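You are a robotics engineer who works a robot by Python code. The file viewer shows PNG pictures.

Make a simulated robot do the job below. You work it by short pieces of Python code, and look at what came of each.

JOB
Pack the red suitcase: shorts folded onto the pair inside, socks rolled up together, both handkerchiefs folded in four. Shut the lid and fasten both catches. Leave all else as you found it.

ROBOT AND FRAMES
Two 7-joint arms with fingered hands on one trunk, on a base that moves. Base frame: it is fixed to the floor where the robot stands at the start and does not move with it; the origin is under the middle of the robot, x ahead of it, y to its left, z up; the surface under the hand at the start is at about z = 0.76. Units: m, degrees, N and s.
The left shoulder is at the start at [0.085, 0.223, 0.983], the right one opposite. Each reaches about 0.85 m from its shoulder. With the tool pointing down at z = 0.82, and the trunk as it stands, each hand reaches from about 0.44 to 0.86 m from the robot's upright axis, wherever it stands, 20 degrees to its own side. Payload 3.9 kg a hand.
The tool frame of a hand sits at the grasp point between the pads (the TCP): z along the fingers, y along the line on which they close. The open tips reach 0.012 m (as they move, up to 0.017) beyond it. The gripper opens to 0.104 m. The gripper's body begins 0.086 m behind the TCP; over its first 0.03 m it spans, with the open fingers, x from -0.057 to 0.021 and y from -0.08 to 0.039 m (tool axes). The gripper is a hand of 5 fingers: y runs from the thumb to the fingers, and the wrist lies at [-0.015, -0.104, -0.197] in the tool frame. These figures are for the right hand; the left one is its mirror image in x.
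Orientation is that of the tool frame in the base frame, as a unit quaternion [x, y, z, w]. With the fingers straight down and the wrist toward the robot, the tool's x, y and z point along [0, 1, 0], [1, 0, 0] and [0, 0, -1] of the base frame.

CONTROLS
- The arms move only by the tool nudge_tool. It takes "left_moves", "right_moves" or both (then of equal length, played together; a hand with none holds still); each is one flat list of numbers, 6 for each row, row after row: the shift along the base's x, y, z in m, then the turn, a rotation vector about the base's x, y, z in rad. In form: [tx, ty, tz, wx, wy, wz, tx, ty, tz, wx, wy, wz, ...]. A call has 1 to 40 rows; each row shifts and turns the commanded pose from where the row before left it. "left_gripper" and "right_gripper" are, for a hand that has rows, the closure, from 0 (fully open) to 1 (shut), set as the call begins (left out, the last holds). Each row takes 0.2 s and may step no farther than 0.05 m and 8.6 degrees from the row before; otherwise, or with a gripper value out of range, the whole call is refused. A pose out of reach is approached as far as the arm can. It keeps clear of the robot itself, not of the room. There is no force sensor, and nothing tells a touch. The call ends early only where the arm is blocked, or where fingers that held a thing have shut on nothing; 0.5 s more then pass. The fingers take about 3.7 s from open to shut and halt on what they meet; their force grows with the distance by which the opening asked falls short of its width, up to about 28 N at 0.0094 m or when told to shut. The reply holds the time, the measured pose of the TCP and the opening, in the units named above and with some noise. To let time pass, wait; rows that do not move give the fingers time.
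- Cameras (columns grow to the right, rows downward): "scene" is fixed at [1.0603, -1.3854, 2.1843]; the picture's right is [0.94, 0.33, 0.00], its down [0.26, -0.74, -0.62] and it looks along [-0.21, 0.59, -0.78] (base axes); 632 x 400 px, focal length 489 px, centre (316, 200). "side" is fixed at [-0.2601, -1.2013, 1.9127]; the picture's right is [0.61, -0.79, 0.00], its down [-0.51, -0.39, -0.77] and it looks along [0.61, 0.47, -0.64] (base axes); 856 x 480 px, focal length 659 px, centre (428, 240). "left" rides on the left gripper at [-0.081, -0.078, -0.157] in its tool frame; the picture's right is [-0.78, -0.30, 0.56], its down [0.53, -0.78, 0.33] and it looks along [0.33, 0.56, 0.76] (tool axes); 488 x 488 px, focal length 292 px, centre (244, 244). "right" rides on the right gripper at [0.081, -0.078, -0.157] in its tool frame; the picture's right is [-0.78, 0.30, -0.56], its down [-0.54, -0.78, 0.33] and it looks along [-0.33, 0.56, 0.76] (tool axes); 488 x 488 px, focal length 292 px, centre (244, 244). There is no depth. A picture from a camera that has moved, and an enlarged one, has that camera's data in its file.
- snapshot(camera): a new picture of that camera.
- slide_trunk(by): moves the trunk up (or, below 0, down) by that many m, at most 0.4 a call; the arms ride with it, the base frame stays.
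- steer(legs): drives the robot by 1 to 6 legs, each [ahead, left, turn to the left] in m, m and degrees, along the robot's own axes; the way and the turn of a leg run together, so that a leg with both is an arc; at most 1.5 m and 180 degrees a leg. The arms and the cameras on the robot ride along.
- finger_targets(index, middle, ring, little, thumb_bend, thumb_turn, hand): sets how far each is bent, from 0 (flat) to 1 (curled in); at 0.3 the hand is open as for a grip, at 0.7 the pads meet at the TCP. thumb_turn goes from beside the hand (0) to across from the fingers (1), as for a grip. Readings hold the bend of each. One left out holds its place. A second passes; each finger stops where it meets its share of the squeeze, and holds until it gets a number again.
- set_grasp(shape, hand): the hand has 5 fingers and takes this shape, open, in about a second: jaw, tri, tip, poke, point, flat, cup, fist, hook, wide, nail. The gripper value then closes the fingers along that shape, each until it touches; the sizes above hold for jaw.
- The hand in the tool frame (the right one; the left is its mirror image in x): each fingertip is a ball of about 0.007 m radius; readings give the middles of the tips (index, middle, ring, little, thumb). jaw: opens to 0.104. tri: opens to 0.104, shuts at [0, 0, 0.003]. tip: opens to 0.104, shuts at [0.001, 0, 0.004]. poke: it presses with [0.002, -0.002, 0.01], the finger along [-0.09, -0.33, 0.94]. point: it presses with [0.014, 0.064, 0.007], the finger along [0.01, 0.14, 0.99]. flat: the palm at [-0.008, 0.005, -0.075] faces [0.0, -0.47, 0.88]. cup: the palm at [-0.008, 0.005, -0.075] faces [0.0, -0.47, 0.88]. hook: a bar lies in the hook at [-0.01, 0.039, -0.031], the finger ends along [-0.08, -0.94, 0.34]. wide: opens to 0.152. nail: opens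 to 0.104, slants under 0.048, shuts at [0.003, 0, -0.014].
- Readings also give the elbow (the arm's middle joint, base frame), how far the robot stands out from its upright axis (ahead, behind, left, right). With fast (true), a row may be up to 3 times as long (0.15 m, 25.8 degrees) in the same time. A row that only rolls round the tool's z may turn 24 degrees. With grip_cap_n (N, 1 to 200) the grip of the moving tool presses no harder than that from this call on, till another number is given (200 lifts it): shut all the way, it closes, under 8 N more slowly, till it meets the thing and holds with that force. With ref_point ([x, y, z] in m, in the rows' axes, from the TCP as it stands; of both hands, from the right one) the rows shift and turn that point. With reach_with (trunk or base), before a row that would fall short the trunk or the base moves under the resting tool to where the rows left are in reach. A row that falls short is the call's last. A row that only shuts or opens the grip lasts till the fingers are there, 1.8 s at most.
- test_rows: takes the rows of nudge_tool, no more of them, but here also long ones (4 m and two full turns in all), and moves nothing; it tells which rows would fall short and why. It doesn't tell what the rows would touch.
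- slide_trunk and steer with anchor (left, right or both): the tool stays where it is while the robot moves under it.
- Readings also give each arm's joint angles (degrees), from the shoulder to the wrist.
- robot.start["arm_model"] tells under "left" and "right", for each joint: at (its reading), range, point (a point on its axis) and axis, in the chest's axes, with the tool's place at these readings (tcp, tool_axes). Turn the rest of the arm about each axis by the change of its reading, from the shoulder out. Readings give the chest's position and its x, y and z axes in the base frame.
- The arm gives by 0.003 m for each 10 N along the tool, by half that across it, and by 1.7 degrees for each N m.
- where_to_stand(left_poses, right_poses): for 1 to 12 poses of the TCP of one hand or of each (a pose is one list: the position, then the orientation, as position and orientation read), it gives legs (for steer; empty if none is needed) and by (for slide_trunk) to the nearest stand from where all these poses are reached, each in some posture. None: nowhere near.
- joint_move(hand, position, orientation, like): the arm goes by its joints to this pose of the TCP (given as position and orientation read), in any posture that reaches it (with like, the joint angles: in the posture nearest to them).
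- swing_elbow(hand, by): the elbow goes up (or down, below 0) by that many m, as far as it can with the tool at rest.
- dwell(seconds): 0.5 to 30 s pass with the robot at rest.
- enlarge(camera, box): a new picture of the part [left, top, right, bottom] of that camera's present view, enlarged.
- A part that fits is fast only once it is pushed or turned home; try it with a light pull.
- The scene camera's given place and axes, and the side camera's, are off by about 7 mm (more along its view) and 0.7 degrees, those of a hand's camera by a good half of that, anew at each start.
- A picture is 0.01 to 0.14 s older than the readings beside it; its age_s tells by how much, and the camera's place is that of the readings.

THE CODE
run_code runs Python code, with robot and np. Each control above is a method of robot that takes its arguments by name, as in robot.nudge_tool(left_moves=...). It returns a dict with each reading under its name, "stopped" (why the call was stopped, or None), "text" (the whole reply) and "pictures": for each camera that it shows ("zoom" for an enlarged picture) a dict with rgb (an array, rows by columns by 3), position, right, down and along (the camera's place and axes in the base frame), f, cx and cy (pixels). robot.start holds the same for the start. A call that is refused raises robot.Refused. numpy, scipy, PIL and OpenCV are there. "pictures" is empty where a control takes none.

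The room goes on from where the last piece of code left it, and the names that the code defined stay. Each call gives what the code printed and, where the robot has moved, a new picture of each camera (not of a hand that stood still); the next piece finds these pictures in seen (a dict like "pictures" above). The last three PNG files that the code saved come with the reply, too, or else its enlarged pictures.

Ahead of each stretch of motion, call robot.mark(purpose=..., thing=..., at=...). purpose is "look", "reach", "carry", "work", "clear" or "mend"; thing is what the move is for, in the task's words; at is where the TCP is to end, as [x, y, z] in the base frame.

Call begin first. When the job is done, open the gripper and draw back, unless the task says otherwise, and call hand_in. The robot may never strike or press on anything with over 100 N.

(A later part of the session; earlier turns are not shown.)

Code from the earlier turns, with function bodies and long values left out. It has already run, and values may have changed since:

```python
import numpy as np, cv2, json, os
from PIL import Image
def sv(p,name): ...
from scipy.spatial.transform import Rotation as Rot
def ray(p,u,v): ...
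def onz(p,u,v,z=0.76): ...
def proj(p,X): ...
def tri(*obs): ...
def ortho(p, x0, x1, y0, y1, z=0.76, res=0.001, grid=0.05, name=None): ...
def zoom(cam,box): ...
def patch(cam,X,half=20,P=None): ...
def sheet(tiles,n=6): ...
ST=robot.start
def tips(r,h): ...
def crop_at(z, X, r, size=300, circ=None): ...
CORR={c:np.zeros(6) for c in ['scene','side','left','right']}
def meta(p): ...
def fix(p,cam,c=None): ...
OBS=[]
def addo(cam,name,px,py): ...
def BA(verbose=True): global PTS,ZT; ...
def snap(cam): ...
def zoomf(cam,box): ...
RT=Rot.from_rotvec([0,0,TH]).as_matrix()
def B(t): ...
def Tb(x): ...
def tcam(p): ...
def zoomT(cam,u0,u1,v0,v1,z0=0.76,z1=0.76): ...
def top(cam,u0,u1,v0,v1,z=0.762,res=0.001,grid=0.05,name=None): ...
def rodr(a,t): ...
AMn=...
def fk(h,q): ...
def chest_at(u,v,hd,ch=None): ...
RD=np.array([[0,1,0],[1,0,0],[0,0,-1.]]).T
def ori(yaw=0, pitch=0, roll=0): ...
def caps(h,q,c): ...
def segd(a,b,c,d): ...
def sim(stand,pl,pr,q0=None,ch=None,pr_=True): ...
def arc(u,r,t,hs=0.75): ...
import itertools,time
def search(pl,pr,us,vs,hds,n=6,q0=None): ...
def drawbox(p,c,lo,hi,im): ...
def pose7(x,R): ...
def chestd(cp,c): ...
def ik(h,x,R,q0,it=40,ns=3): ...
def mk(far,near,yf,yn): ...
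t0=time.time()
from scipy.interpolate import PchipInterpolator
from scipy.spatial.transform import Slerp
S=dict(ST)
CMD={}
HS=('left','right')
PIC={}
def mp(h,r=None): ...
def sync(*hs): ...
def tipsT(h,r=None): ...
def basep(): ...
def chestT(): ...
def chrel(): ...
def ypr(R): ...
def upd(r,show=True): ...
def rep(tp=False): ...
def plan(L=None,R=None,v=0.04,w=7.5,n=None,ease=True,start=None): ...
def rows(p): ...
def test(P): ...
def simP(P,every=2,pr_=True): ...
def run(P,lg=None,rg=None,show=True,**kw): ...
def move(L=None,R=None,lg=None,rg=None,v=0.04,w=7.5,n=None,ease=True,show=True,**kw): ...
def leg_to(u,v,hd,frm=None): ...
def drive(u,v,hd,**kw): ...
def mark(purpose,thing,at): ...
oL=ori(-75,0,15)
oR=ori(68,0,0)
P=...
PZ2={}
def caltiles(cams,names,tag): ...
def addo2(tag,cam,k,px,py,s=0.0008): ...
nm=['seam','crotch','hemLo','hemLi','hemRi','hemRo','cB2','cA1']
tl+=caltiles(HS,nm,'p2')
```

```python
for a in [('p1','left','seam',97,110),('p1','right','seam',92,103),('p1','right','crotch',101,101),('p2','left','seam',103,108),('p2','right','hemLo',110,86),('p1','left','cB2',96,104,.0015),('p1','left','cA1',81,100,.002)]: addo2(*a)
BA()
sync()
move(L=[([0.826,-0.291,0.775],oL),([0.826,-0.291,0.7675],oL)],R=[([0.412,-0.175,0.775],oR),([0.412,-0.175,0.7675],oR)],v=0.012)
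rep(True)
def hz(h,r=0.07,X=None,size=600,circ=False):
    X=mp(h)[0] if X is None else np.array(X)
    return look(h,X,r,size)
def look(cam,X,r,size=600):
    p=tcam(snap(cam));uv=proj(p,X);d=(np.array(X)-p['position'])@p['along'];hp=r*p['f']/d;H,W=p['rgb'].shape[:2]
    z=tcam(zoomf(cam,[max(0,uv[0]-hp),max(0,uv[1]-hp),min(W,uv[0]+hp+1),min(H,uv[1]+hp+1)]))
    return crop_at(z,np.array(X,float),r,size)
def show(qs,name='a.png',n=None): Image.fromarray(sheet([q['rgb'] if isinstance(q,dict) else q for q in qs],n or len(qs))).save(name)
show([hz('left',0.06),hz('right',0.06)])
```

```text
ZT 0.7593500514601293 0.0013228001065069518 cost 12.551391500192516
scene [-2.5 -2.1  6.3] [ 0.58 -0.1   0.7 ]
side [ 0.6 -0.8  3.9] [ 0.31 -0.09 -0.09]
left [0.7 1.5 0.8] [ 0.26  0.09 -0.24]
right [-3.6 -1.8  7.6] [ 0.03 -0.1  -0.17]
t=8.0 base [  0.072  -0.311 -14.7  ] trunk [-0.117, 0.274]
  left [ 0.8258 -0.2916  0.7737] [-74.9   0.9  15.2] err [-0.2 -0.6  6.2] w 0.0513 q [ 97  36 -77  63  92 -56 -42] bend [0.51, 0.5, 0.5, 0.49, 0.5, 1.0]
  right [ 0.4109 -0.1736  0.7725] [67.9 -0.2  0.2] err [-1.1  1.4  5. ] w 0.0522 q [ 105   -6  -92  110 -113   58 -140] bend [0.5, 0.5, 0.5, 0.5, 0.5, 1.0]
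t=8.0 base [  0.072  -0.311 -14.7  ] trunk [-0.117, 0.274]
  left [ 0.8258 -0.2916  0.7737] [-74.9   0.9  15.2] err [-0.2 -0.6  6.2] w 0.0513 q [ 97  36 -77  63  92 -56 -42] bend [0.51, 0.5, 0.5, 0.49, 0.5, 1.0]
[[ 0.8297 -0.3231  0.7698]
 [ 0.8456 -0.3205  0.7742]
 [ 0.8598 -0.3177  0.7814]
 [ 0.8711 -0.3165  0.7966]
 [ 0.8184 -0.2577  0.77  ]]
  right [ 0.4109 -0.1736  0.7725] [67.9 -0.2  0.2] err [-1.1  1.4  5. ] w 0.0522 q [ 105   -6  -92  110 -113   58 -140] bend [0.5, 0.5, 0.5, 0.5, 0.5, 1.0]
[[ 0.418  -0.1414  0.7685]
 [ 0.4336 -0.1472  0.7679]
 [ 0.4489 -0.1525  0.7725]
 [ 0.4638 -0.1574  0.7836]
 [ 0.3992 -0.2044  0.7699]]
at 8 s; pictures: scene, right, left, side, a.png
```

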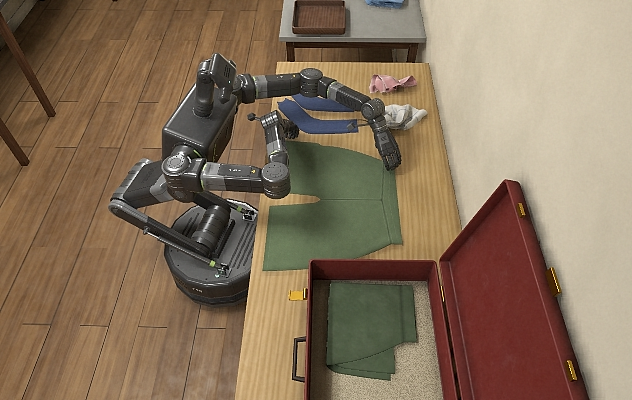

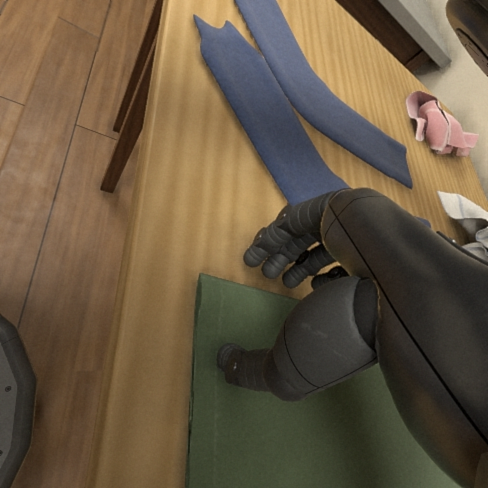

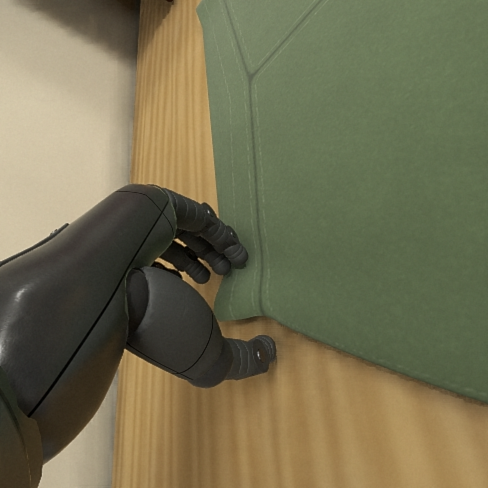

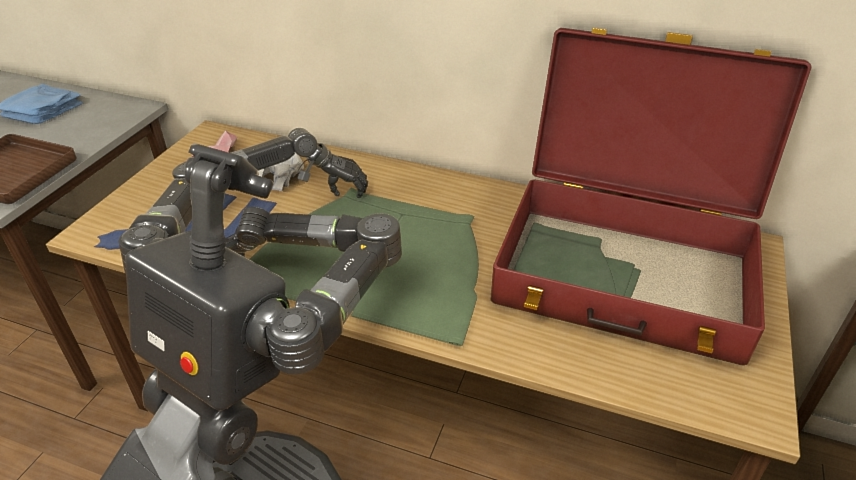

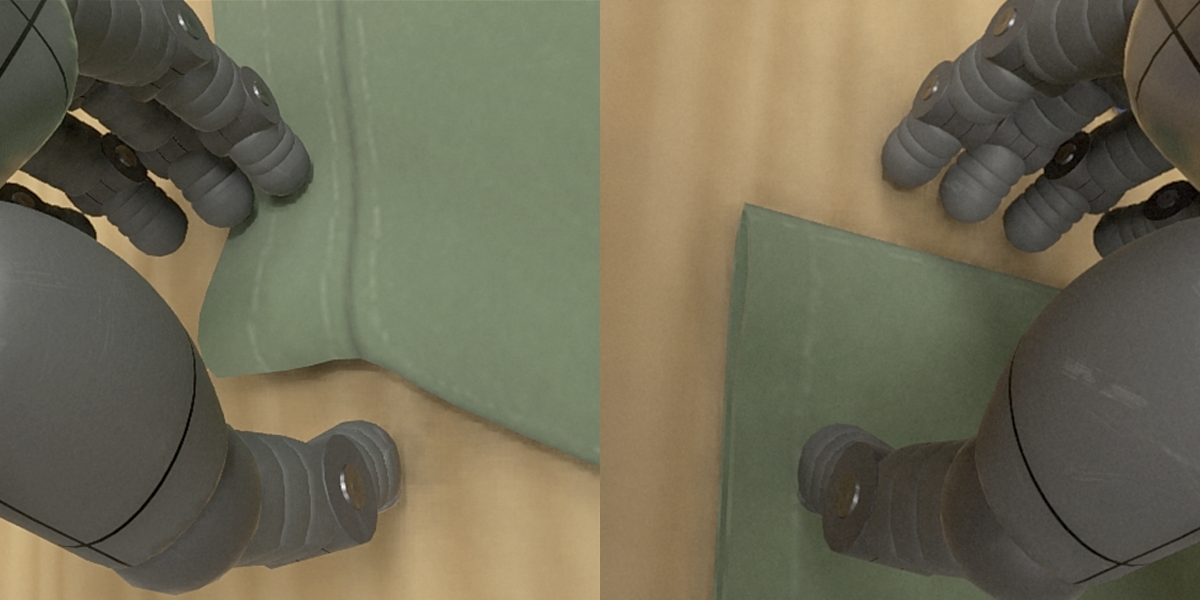

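```python
def shift(h,d,R=None): return (CMD[h][0]+np.array(d,float),CMD[h][1] if R is None else R)
def still(lg=None,rg=None,n=1,**kw):
    P={h:[CMD[h]]*(n+1) for h,g in(('left',lg),('right',rg)) if g is not None};return run(P,lg,rg,**kw)
mark('reach','shorts',[0.826,-0.291,0.772])
P={h:[CMD[h],shift(h,[0,0,0.003]),shift(h,[0,0,0.003])] for h in HS}
run(P,1,1)
show([hz('left',0.06),hz('right',0.06)])
```

```text
t=9.0 base [  0.072  -0.311 -14.7  ] trunk [-0.117, 0.274]
  left [ 0.8263 -0.2937  0.7751] [-75.    0.8  15.1] err [ 0.3 -2.7  4.6] w 0.0327 q [ 98  36 -77  63  92 -56 -42] bend [0.54, 0.59, 0.59, 0.57, 0.56, 1.0]
  right [ 0.4115 -0.175   0.7728] [67.8 -0.2  0.2] err [-0.5 -0.   2.3] w 0.0372 q [ 106   -6  -92  110 -113   58 -140] bend [0.6, 0.59, 0.59, 0.6, 0.54, 1.0]
at 9 s; pictures: scene, right, left, side, a.png
```

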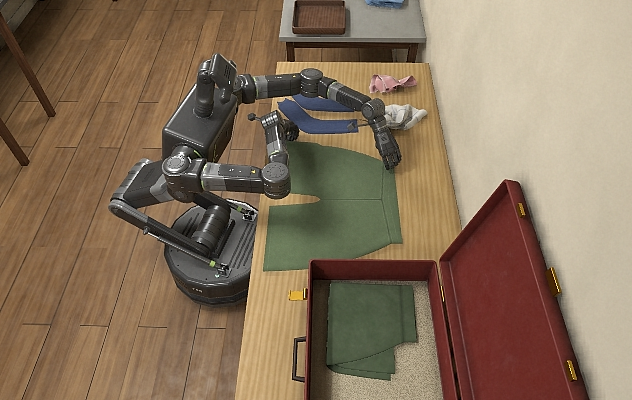

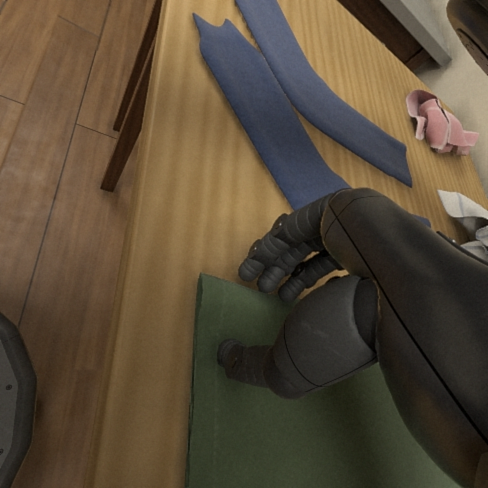

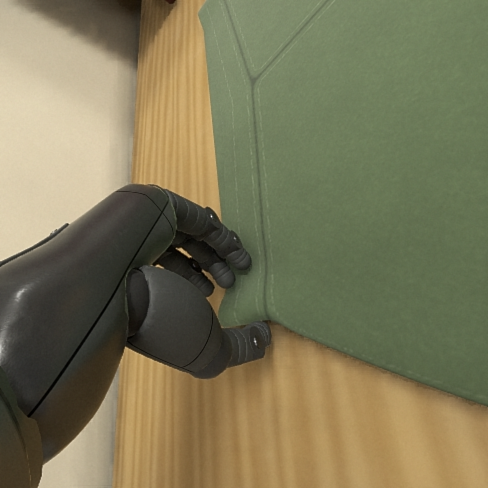

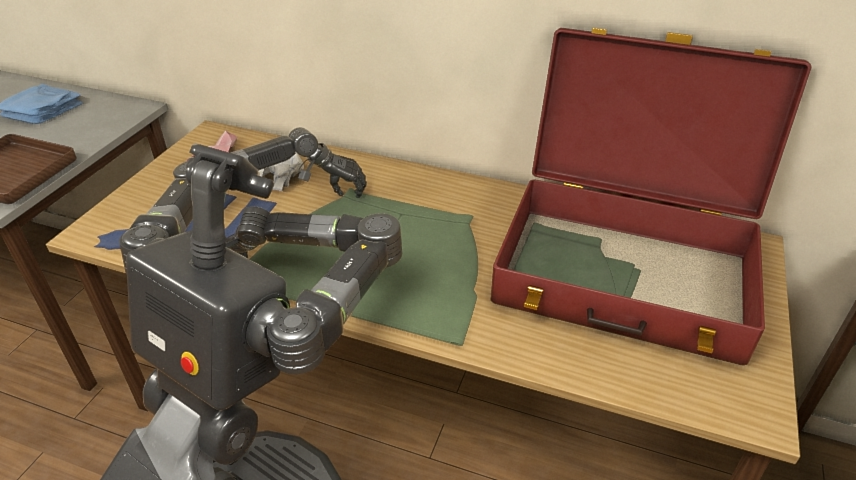

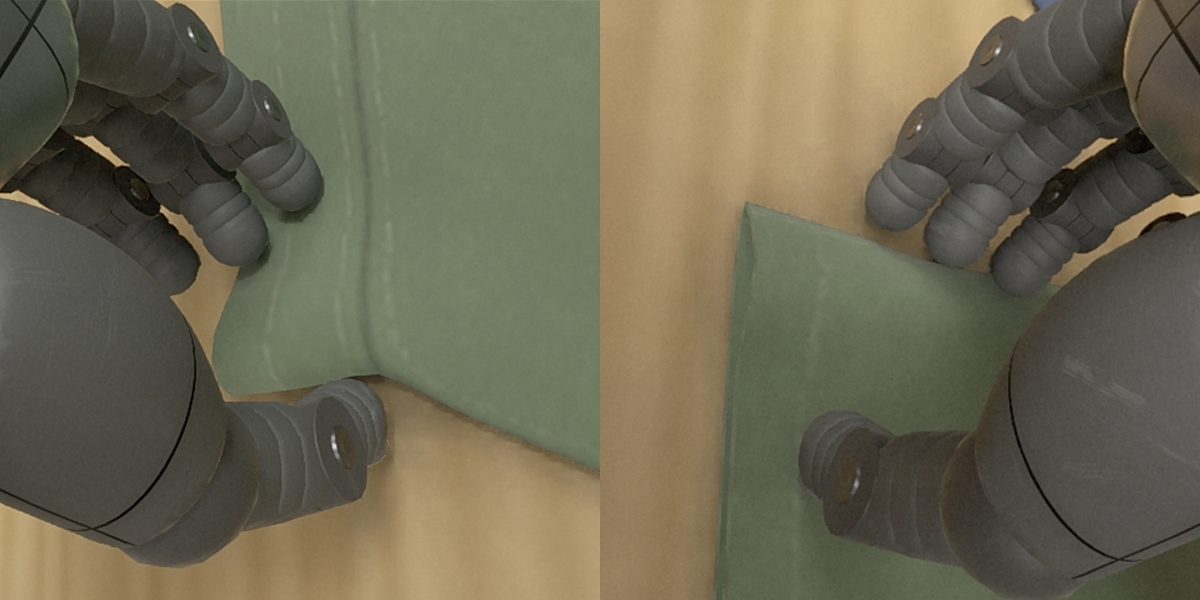

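```python
r=robot.snapshot(camera='left');print(r['text'])
P={'left':[CMD['left']]+[shift('left',[0,0,0.002])]*6,'right':[CMD['right']]+[shift('right',[0,0,0.0005])]*6}
run(P,1,1);rep(True)
show([hz('left',0.06),hz('right',0.06)])
```

```text
taken
t=12.7 base [  0.072  -0.311 -14.7  ] trunk [-0.117, 0.274]
  left [ 0.8259 -0.2918  0.7744] [-75.    0.2  15. ] err [-0.1 -0.8  1.9] w 0.0009 q [ 98  36 -77  63  92 -56 -42] bend [0.6, 0.74, 0.7, 0.7, 0.7, 1.0]
  right [ 0.412  -0.175   0.7732] [67.9  0.2  0.1] err [ 0.  -0.   2.2] w 0.0 q [ 106   -6  -92  110 -114   58 -140] bend [0.71, 0.72, 0.72, 0.72, 0.63, 1.0]
t=12.7 base [  0.072  -0.311 -14.7  ] trunk [-0.117, 0.274]
  left [ 0.8259 -0.2918  0.7744] [-75.    0.2  15. ] err [-0.1 -0.8  1.9] w 0.0009 q [ 98  36 -77  63  92 -56 -42] bend [0.6, 0.74, 0.7, 0.7, 0.7, 1.0]
[[ 0.8265 -0.3131  0.7702]
 [ 0.8331 -0.2814  0.7762]
 [ 0.8529 -0.2895  0.7803]
 [ 0.8642 -0.2881  0.7964]
 [ 0.8271 -0.307   0.7772]]
  right [ 0.412  -0.175   0.7732] [67.9  0.2  0.1] err [ 0.  -0.   2.2] w 0.0 q [ 106   -6  -92  110 -114   58 -140] bend [0.71, 0.72, 0.72, 0.72, 0.63, 1.0]
[[ 0.4054 -0.174   0.7702]
 [ 0.4229 -0.1805  0.7701]
 [ 0.4365 -0.1855  0.7738]
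 [ 0.4532 -0.1892  0.7856]
 [ 0.409  -0.1886  0.771 ]]
at 13 s; pictures: scene, right, left, side, a.png
```

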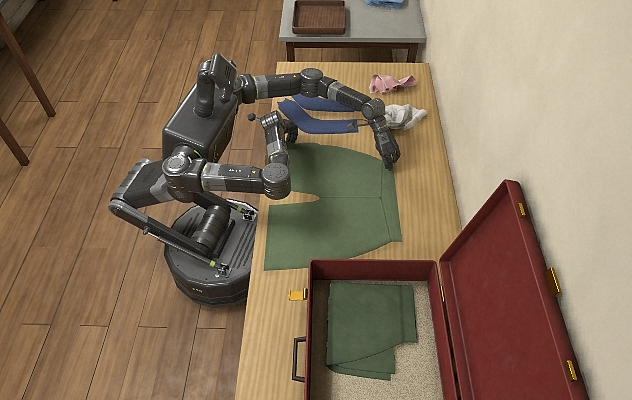

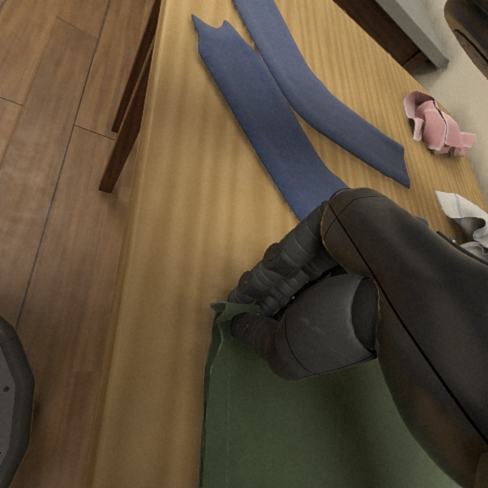

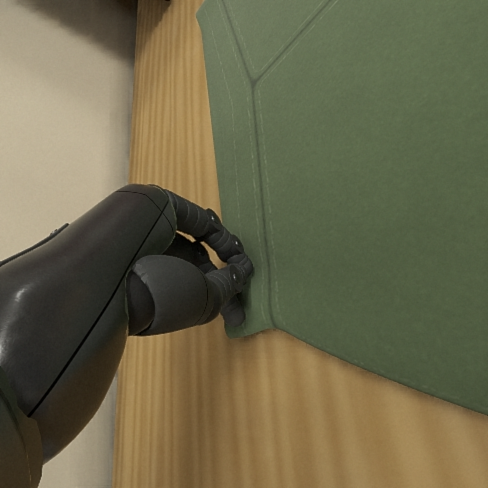

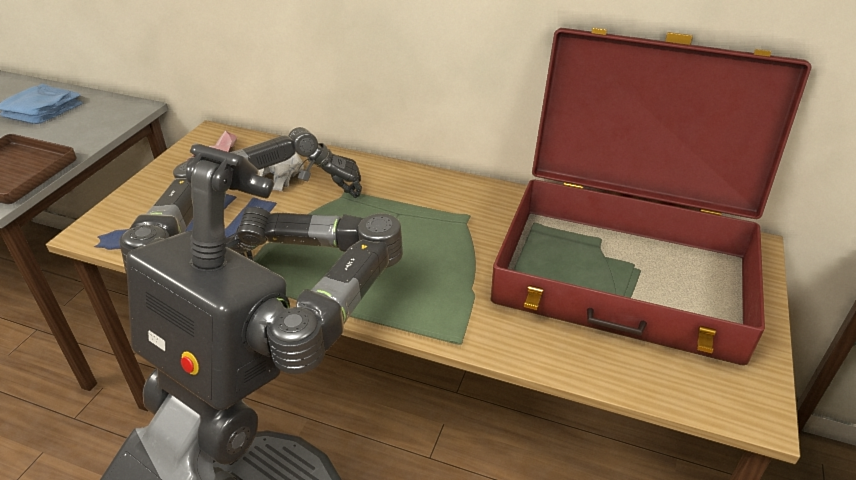

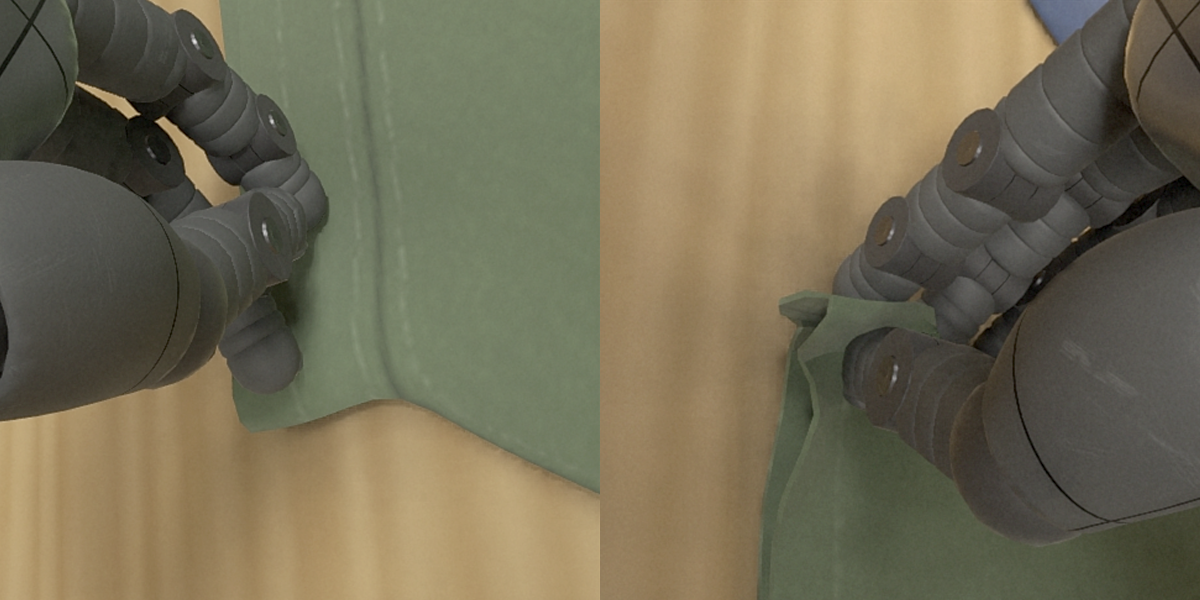

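```python
top('left',0.74,0.90,-0.36,-0.2,z=0.764,res=0.0003,grid=0.02,name='a.png')
top('scene',0.3,0.95,-0.85,-0.1,name='b.png')
```

```text
at 13 s; pictures: a.png, b.png
```

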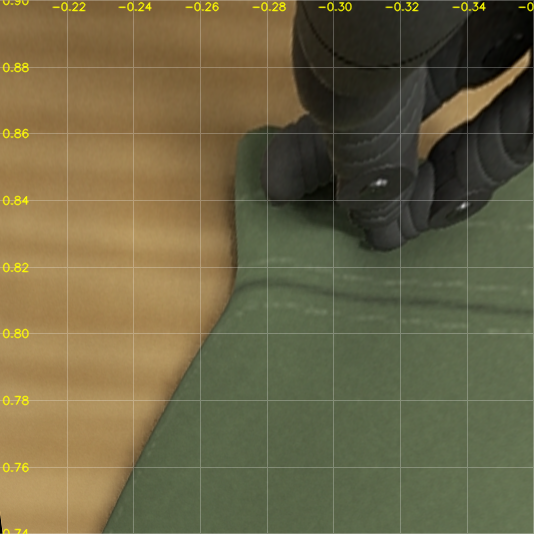

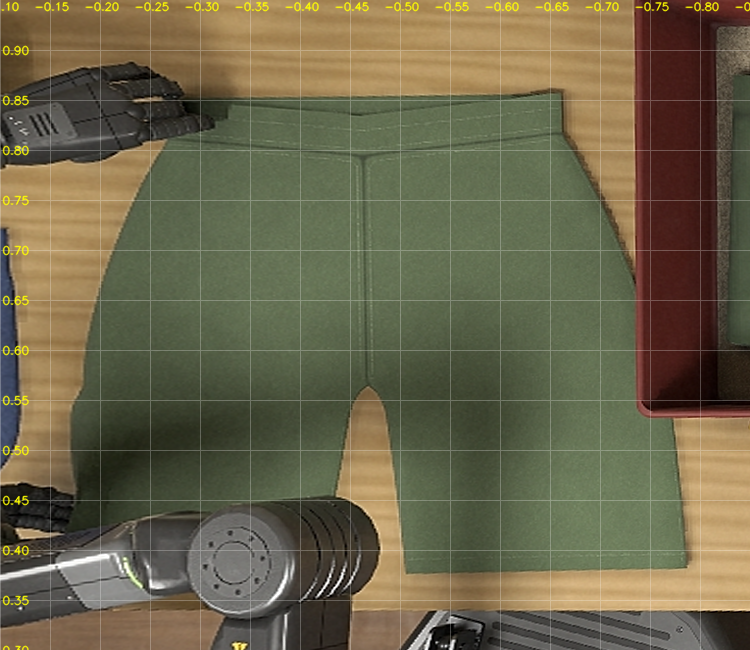

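```python
mark('mend','shorts',[0.826,-0.294,0.773])
oL=ori(-80,-1,1)
move(L=[([0.826,-0.293,0.787],ori(-78,0,8)),([0.826,-0.294,0.785],oL)],lg=0.57,n=7)
move(L=[([0.826,-0.294,0.770],oL)],n=3);rep(True)
q1=hz('left',0.06)
still(lg=1);rep(True)
show([q1,hz('left',0.06)])
```

```text
t=14.5 base [  0.072  -0.311 -14.7  ] trunk [-0.117, 0.274]
  left [ 0.8257 -0.294   0.7857] [-79.9  -0.8   1. ] err [-0.3 -0.   0.7] w 0.0438 q [100  24 -72  36 104 -74 -58] bend [0.53, 0.53, 0.53, 0.53, 0.54, 1.0]
  right [ 0.4122 -0.1749  0.7732] [67.9  0.2  0.1] err [0.2 0.1 2.2] w 0.0 q [ 106   -6  -92  110 -114   58 -140] bend [0.71, 0.72, 0.72, 0.72, 0.63, 1.0]
t=15.3 base [  0.072  -0.311 -14.7  ] trunk [-0.117, 0.274]
  left [ 0.8264 -0.2946  0.7744] [-79.9  -0.6   1.2] err [ 0.4 -0.6  4.4] w 0.0438 q [ 99  24 -72  35 104 -73 -59] bend [0.53, 0.53, 0.53, 0.53, 0.54, 1.0]
  right [ 0.4119 -0.1749  0.7733] [67.9  0.2  0. ] err [-0.1  0.1  2.3] w 0.0 q [ 106   -6  -92  110 -114   58 -140] bend [0.71, 0.72, 0.72, 0.72, 0.63, 1.0]
t=15.3 base [  0.072  -0.311 -14.7  ] trunk [-0.117, 0.274]
  left [ 0.8264 -0.2946  0.7744] [-79.9  -0.6   1.2] err [ 0.4 -0.6  4.4] w 0.0438 q [ 99  24 -72  35 104 -73 -59] bend [0.53, 0.53, 0.53, 0.53, 0.54, 1.0]
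[[ 0.8258 -0.3237  0.7704]
 [ 0.8424 -0.3218  0.7714]
 [ 0.8587 -0.3185  0.7736]
 [ 0.8739 -0.3189  0.7862]
 [ 0.8215 -0.2652  0.7712]]
  right [ 0.4119 -0.1749  0.7733] [67.9  0.2  0. ] err [-0.1  0.1  2.3] w 0.0 q [ 106   -6  -92  110 -114   58 -140] bend [0.71, 0.72, 0.72, 0.72, 0.63, 1.0]
[[ 0.4052 -0.174   0.7703]
 [ 0.4227 -0.1804  0.7702]
 [ 0.4363 -0.1854  0.774 ]
 [ 0.453  -0.1891  0.7858]
 [ 0.4088 -0.1885  0.7711]]
t=18.2 base [  0.072  -0.311 -14.7  ] trunk [-0.117, 0.274]
  left [ 0.8259 -0.2946  0.7745] [-80.   -0.5   1.2] err [-0.1 -0.6  4.5] w 0.0039 q [ 99  24 -72  36 104 -73 -59] bend [0.63, 0.65, 0.69, 0.69, 0.7, 1.0]
  right [ 0.412  -0.1749  0.7733] [67.8  0.2  0. ] err [-0.   0.1  2.3] w 0.0 q [ 106   -6  -92  110 -114   58 -140] bend [0.71, 0.72, 0.72, 0.72, 0.63, 1.0]
t=18.2 base [  0.072  -0.311 -14.7  ] trunk [-0.117, 0.274]
  left [ 0.8259 -0.2946  0.7745] [-80.   -0.5   1.2] err [-0.1 -0.6  4.5] w 0.0039 q [ 99  24 -72  36 104 -73 -59] bend [0.63, 0.65, 0.69, 0.69, 0.7, 1.0]
[[ 0.8233 -0.3115  0.7698]
 [ 0.8396 -0.307   0.7709]
 [ 0.8552 -0.2988  0.774 ]
 [ 0.8704 -0.2988  0.7882]
 [ 0.8258 -0.2945  0.7716]]
  right [ 0.412  -0.1749  0.7733] [67.8  0.2  0. ] err [-0.   0.1  2.3] w 0.0 q [ 106   -6  -92  110 -114   58 -140] bend [0.71, 0.72, 0.72, 0.72, 0.63, 1.0]
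[[ 0.4054 -0.1739  0.7703]
 [ 0.4228 -0.1804  0.7702]
 [ 0.4371 -0.186   0.7731]
 [ 0.4531 -0.1891  0.7858]
 [ 0.4089 -0.1884  0.7711]]
at 18 s; pictures: scene, left, side, a.png
```

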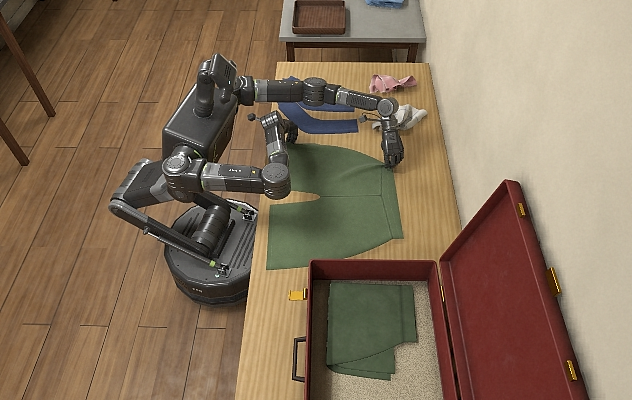

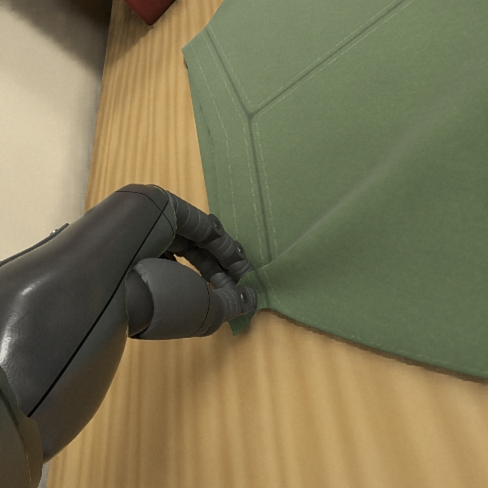

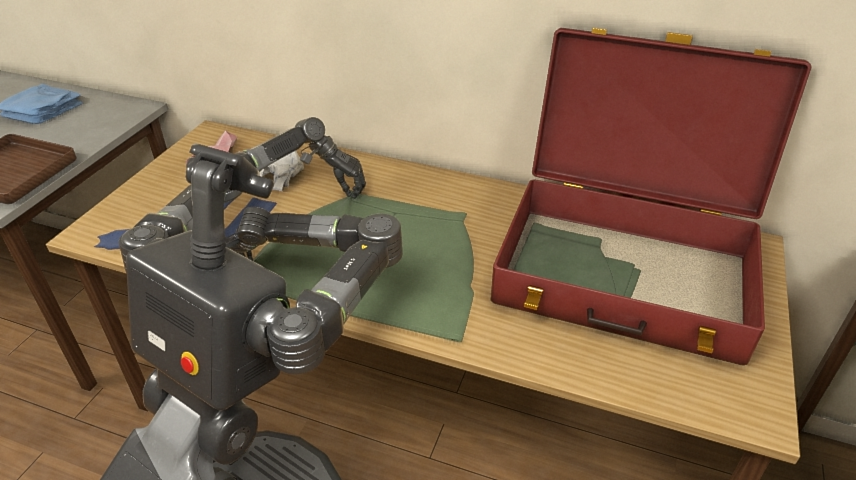

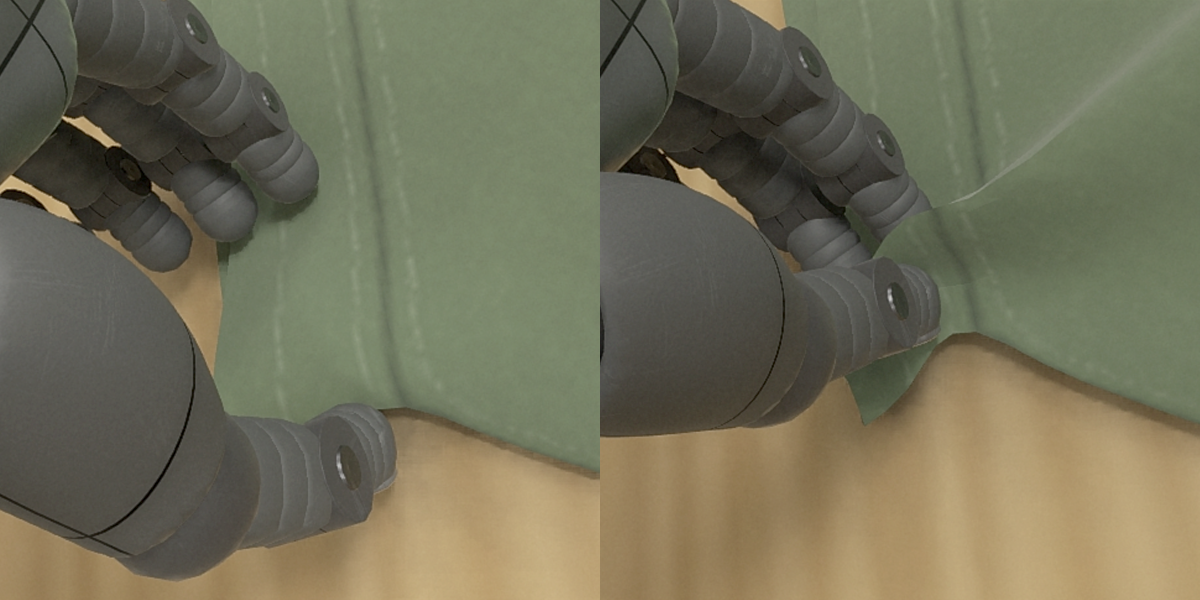

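```python
mark('work','shorts',[0.826,-0.625,0.785])
P=plan(L=[([0.826,-0.300,0.805],ori(-80,0,4)),([0.826,-0.32,0.845],ori(-80,0,10))],R=[([0.412,-0.205,0.84],ori(68,0,0)),([0.412,-0.315,0.95],ori(68,0,0))],v=0.025)
test(P);print(simP(P,pr_=False))
run(P)
show([hz('left',0.08),hz('right',0.08)])
top('scene',0.3,0.95,-0.85,-0.1,name='b.png')
```

```text
every row is in reach
left fingertips at the last pose, as now bent (base frame): [[0.888, -0.074, 0.84], [0.901, -0.064, 0.843], [0.913, -0.052, 0.849], [0.925, -0.048, 0.864], [0.884, -0.057, 0.842]]
right fingertips at the last pose, as now bent (base frame): [[0.481, -0.178, 0.947], [0.499, -0.178, 0.947], [0.515, -0.18, 0.95], [0.531, -0.178, 0.962], [0.489, -0.191, 0.948]]
[np.float64(3.1703194335357244e-07), np.float64(0.03361227393917954), np.float64(0.02603463274331033)]
t=21.0 base [  0.072  -0.311 -14.7  ] trunk [-0.117, 0.274]
  left [ 0.8257 -0.3199  0.8455] [-80.1   0.2  10. ] err [-0.3  0.1  0.5] w 0.0 q [105  28 -74  50 100 -69 -49] bend [0.62, 0.65, 0.69, 0.69, 0.7, 1.0]
  right [ 0.4122 -0.3152  0.9503] [67.9  0.2  0.2] err [ 0.2 -0.2  0.3] w 0.0 q [ 118   18  -68  119  -81   71 -156] bend [0.71, 0.72, 0.72, 0.72, 0.64, 1.0]
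at 22 s; pictures: scene, right, left, side, a.png, b.png
```

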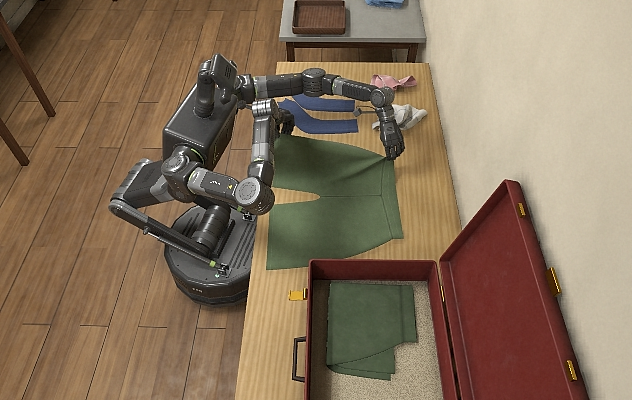

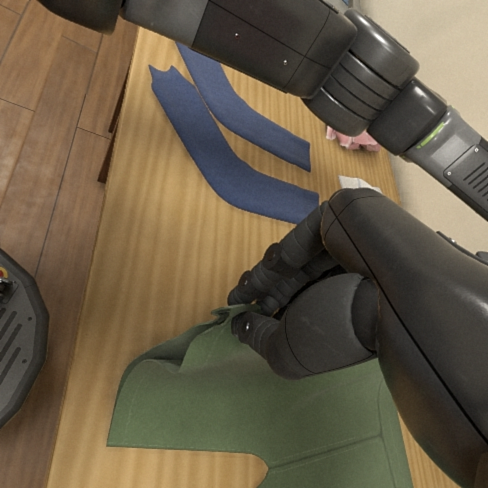

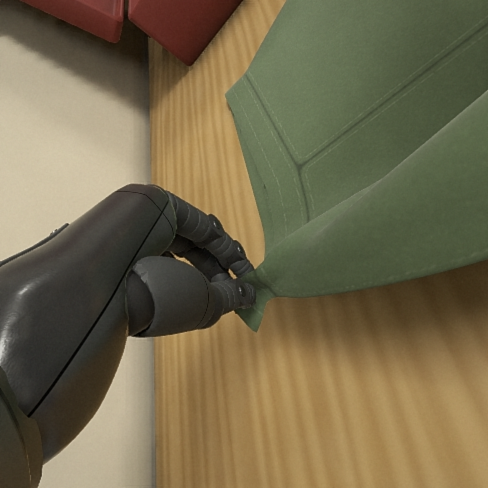

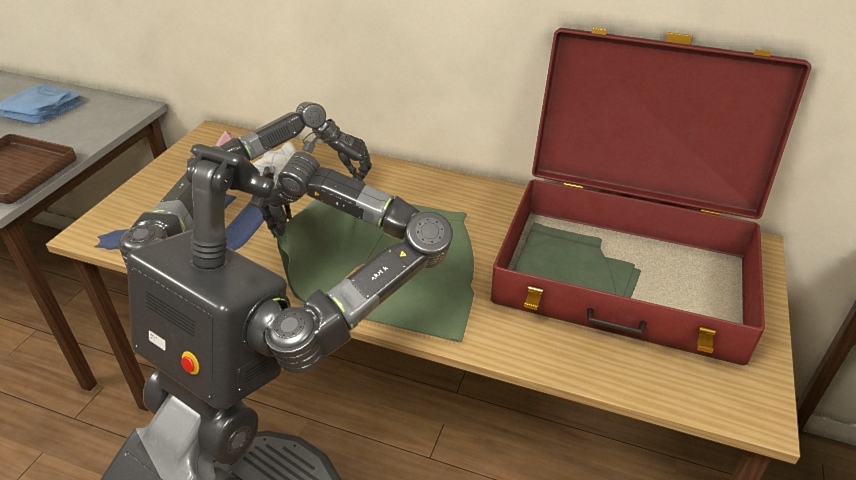

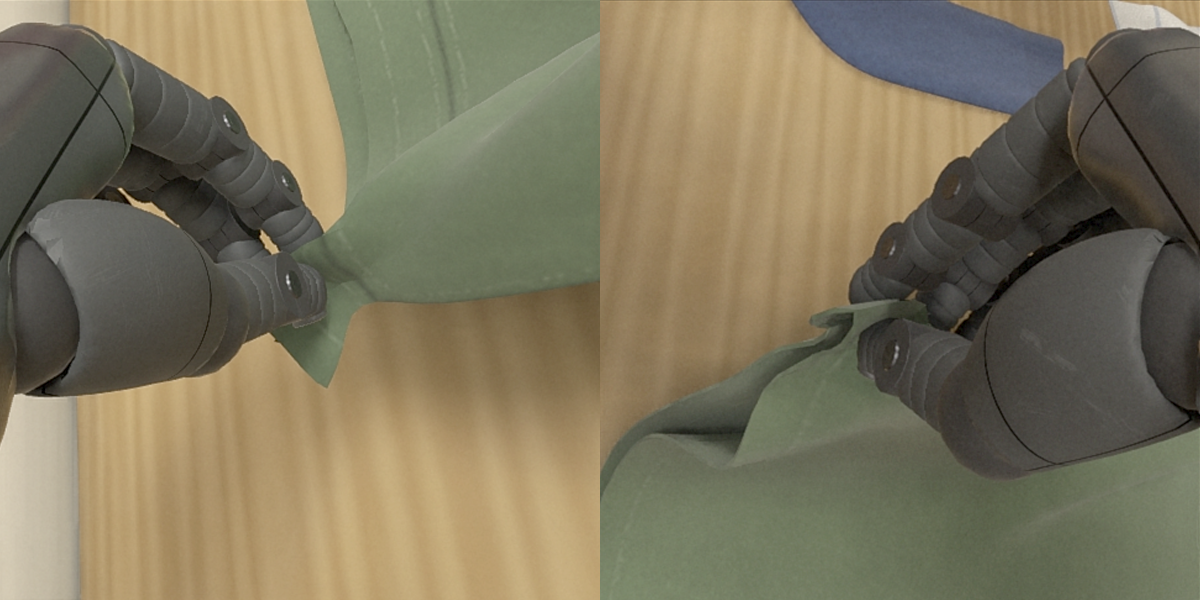

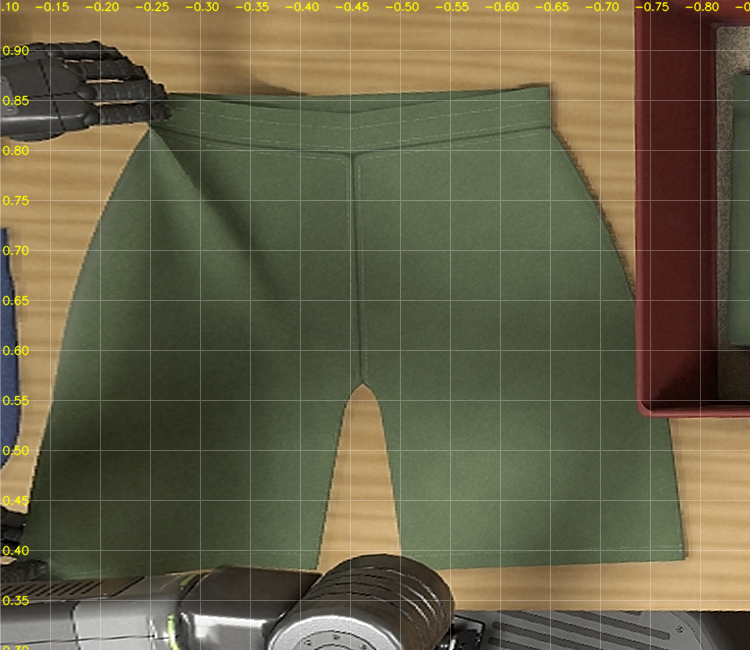

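```python
P=plan(L=[([0.826,-0.325,0.853],ori(-80,0,10))],R=[([0.418,-0.33,0.992],ori(66,0,0))],v=0.025)
test(P)
pl2=[([0.826,-0.59,0.853],ori(-80,0,10)),([0.828,-0.62,0.81],ori(-80,-10,10)),([0.83,-0.628,0.78],ori(-80,-20,10))]
pr2=[([0.418,-0.595,0.992],ori(66,0)),([0.42,-0.72,0.88],ori(72,15)),([0.424,-0.765,0.785],ori(80,25))]
for st in [(0.072,-0.576,-14.7),(0.082,-0.576,-14.7)]: sim(st,pl2,pr2,q0={h:S[h+'_joint angles'] for h in HS})
run(P)
drive(0.074,-0.576,-14.7)
show([hz('left',0.1),hz('right',0.1)])
top('scene',0.3,0.95,-0.85,-0.1,name='b.png')
```

```text
every row is in reach
left fingertips at the last pose, as now bent (base frame): [[0.889, -0.079, 0.848], [0.902, -0.068, 0.851], [0.914, -0.056, 0.857], [0.926, -0.053, 0.872], [0.887, -0.063, 0.851]]
right fingertips at the last pose, as now bent (base frame): [[0.492, -0.189, 0.989], [0.51, -0.191, 0.988], [0.526, -0.192, 0.992], [0.541, -0.192, 1.004], [0.498, -0.202, 0.99]]
0 L [106  27 -74  48 100 -69 -50] 0.000 R [ 121   19  -65  114  -76   76 -158] 0.000 arms 0.152 upper-fing chest 0.021 elz 0.99 1.08
1 L [106  15 -80  36  96 -72 -51] 0.000 R [  71   35  -32  137  -94   84 -170] 0.052 arms 0.234 upper-fing chest 0.066 elz 0.99 0.84
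2 L [106  -2 -83   7  93 -75 -62] 0.001 R [ 135   49 -145  121 -162  -29 -122] 0.030 arms 0.234 upper-fing chest 0.181 elz 0.99 1.08
0 L [105  29 -75  53  99 -69 -47] 0.000 R [ 122   19  -65  116  -76   75 -156] 0.000 arms 0.156 upper-fing chest 0.012 elz 0.99 1.08
1 L [106  18 -80  42  95 -71 -47] 0.000 R [  68   36  -29  138  -92   84 -170] 0.049 arms 0.253 upper-fing chest 0.063 elz 0.99 0.84
2 L [106   6 -84  25  92 -75 -52] 0.000 R [ 135   50 -145  123 -162  -27 -123] 0.034 arms 0.267 cam-fing chest 0.173 elz 0.99 1.08
t=23.0 base [  0.072  -0.311 -14.7  ] trunk [-0.117, 0.274]
  left [ 0.8255 -0.3254  0.8541] [-80.1   0.2  10. ] err [-0.5 -0.4  1.1] w 0.0 q [106  27 -74  49 100 -69 -49] bend [0.62, 0.65, 0.69, 0.69, 0.7, 1.0]
  right [ 0.418  -0.3302  0.9924] [66.   0.2 -0.1] err [-0.  -0.2  0.4] w 0.0 q [ 122   20  -66  115  -76   74 -158] bend [0.71, 0.72, 0.72, 0.72, 0.64, 1.0]
t=25.4 base [  0.07   -0.575 -14.2  ] trunk [-0.118, 0.274]
  left [ 0.8282 -0.5835  0.8531] [-79.8   0.2   9.9] err [0. 0. 0.] w 0.0 q [106  27 -74  49 100 -69 -49] bend [0.62, 0.65, 0.69, 0.69, 0.7, 1.0]
  right [ 0.4206 -0.5916  0.9915] [66.4 -0.   0. ] err [0. 0. 0.] w 0.0 q [ 122   20  -66  114  -75   75 -158] bend [0.71, 0.72, 0.72, 0.72, 0.64, 1.0]
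at 26 s; pictures: scene, right, left, side, a.png, b.png
```

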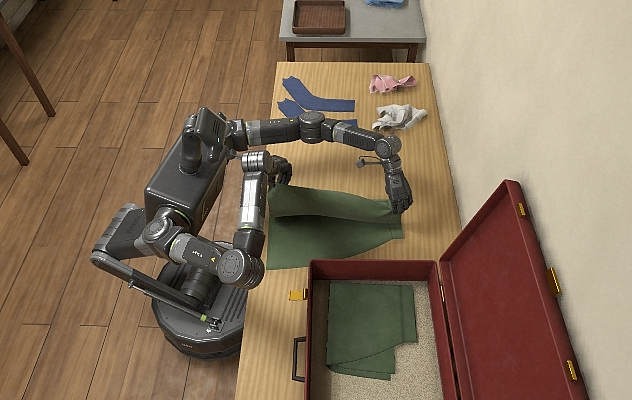

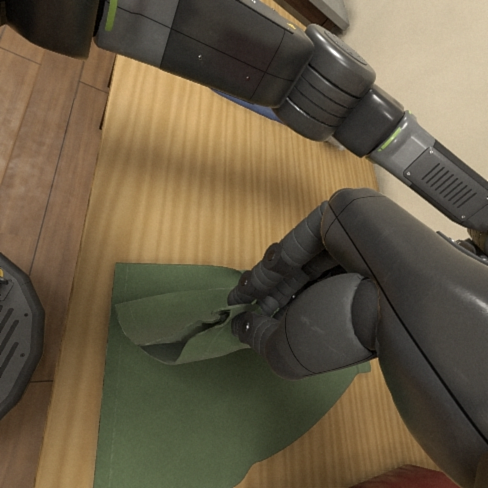

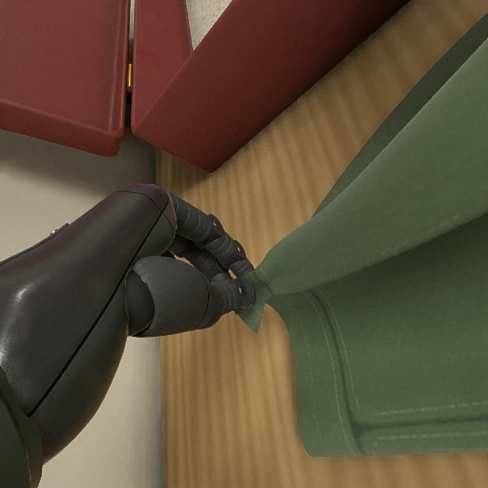

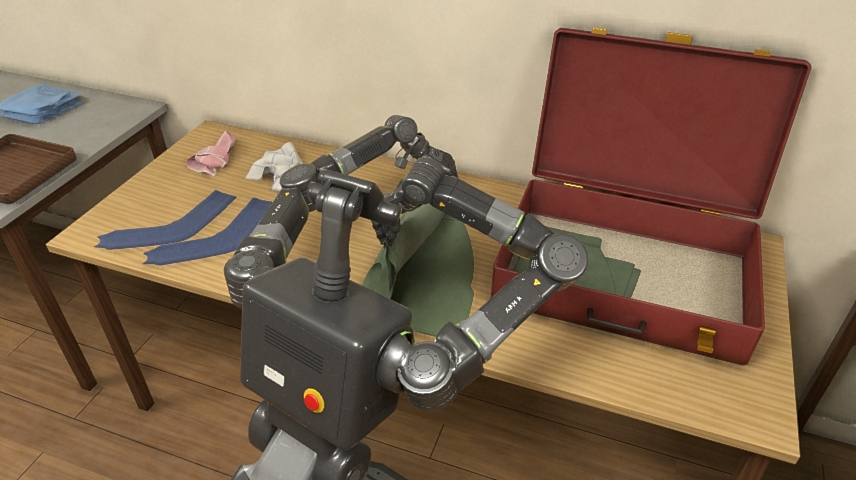

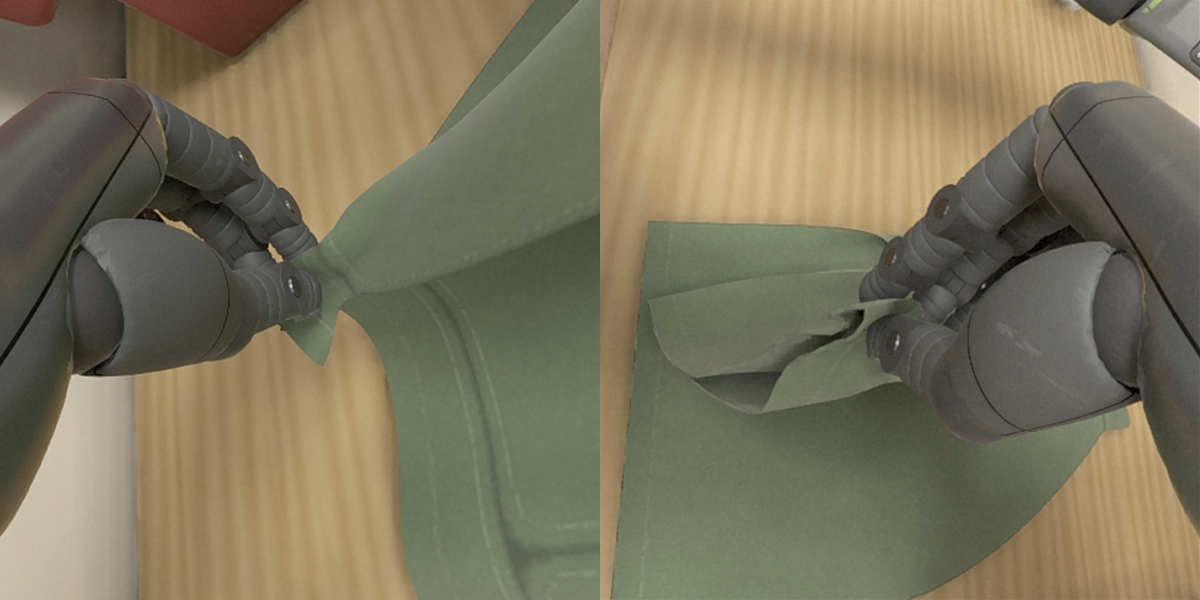

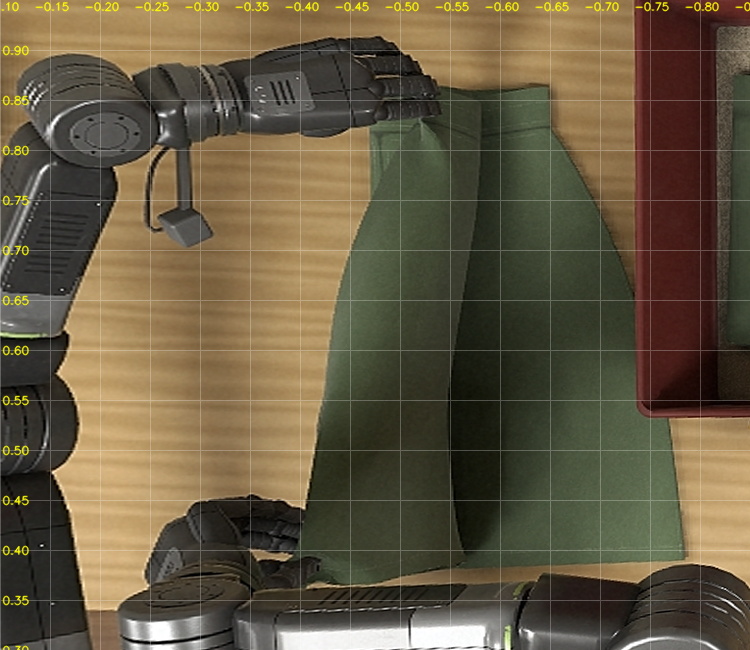

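```python
for yr,pr_ in [(66,15),(55,10),(45,10),(75,20)]:
    P=plan(L=[([0.83,-0.612,0.82],ori(-80,-8,12)),([0.832,-0.625,0.785],ori(-80,-15,14))],R=[([0.422,-0.705,0.90],ori((66+yr)/2,pr_/2)),([0.426,-0.768,0.785],ori(yr,pr_))],v=0.025)
    print(yr,pr_,test(P)['text'][:0],simP(P,pr_=False))
```

```text
right hand would fall short: row 7, 8, 9, 10, 11, 12, 13 (row 7: joint 7 at its end (1 is at the shoulder); short by 0.005 m and 0.0 degrees; another posture of the arm reaches the last pose; with reach_with the robot looks for a place from which the rows are in reach)
left fingertips at the last pose, as now bent (base frame): [[0.984, -0.361, 0.775], [0.997, -0.351, 0.78], [1.01, -0.341, 0.788], [1.023, -0.342, 0.803], [0.982, -0.347, 0.782]]
right fingertips at the last pose, as now bent (base frame): [[0.631, -0.604, 0.781], [0.649, -0.605, 0.781], [0.665, -0.606, 0.785], [0.679, -0.61, 0.797], [0.637, -0.616, 0.779]]
66 15  [np.float64(0.03433899315973499), np.float64(0.16056017011089793), np.float64(0.027342010474123848)]
right hand would fall short: row 11 (row 11: joint 7 at its end (1 is at the shoulder); short by 0.013 m and 1.0 degrees; another posture of the arm reaches the last pose; with reach_with the robot looks for a place from which the rows are in reach)
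left fingertips at the last pose, as now bent (base frame): [[0.984, -0.361, 0.775], [0.997, -0.351, 0.78], [1.01, -0.341, 0.788], [1.023, -0.342, 0.803], [0.982, -0.347, 0.782]]
right fingertips at the last pose, as now bent (base frame): [[0.631, -0.603, 0.781], [0.648, -0.608, 0.781], [0.664, -0.612, 0.785], [0.678, -0.617, 0.797], [0.635, -0.617, 0.78]]
55 10  [np.float64(0.0071746492989119), np.float64(0.16057661260331893), np.float64(0.026841046820364586)]
every row is in reach
left fingertips at the last pose, as now bent (base frame): [[0.984, -0.361, 0.775], [0.997, -0.351, 0.78], [1.01, -0.341, 0.788], [1.023, -0.342, 0.803], [0.982, -0.347, 0.782]]
right fingertips at the last pose, as now bent (base frame): [[0.631, -0.602, 0.781], [0.647, -0.61, 0.781], [0.662, -0.616, 0.785], [0.675, -0.624, 0.797], [0.633, -0.616, 0.78]]
45 10  [np.float64(1.0059759344553386e-06), np.float64(0.1606616475074362), np.float64(0.02637939845910325)]
right hand would fall short: row 6, 7, 8, 9, 10, 11, 12, 13 (row 6: joint 7 at its end (1 is at the shoulder); short by 0.01 m and 1.0 degrees; another posture of the arm reaches the last pose; with reach_with the robot looks for a place from which the rows are in reach)
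left fingertips at the last pose, as now bent (base frame): [[0.984, -0.361, 0.775], [0.997, -0.351, 0.78], [1.01, -0.341, 0.788], [1.023, -0.342, 0.803], [0.982, -0.347, 0.782]]
right fingertips at the last pose, as now bent (base frame): [[0.631, -0.604, 0.781], [0.649, -0.603, 0.781], [0.665, -0.602, 0.785], [0.68, -0.604, 0.797], [0.639, -0.616, 0.778]]
75 20  [np.float64(0.054775999577754655), np.float64(0.1605637475405233), np.float64(0.027791730641185865)]
at 26 s; pictures: scene, side
```

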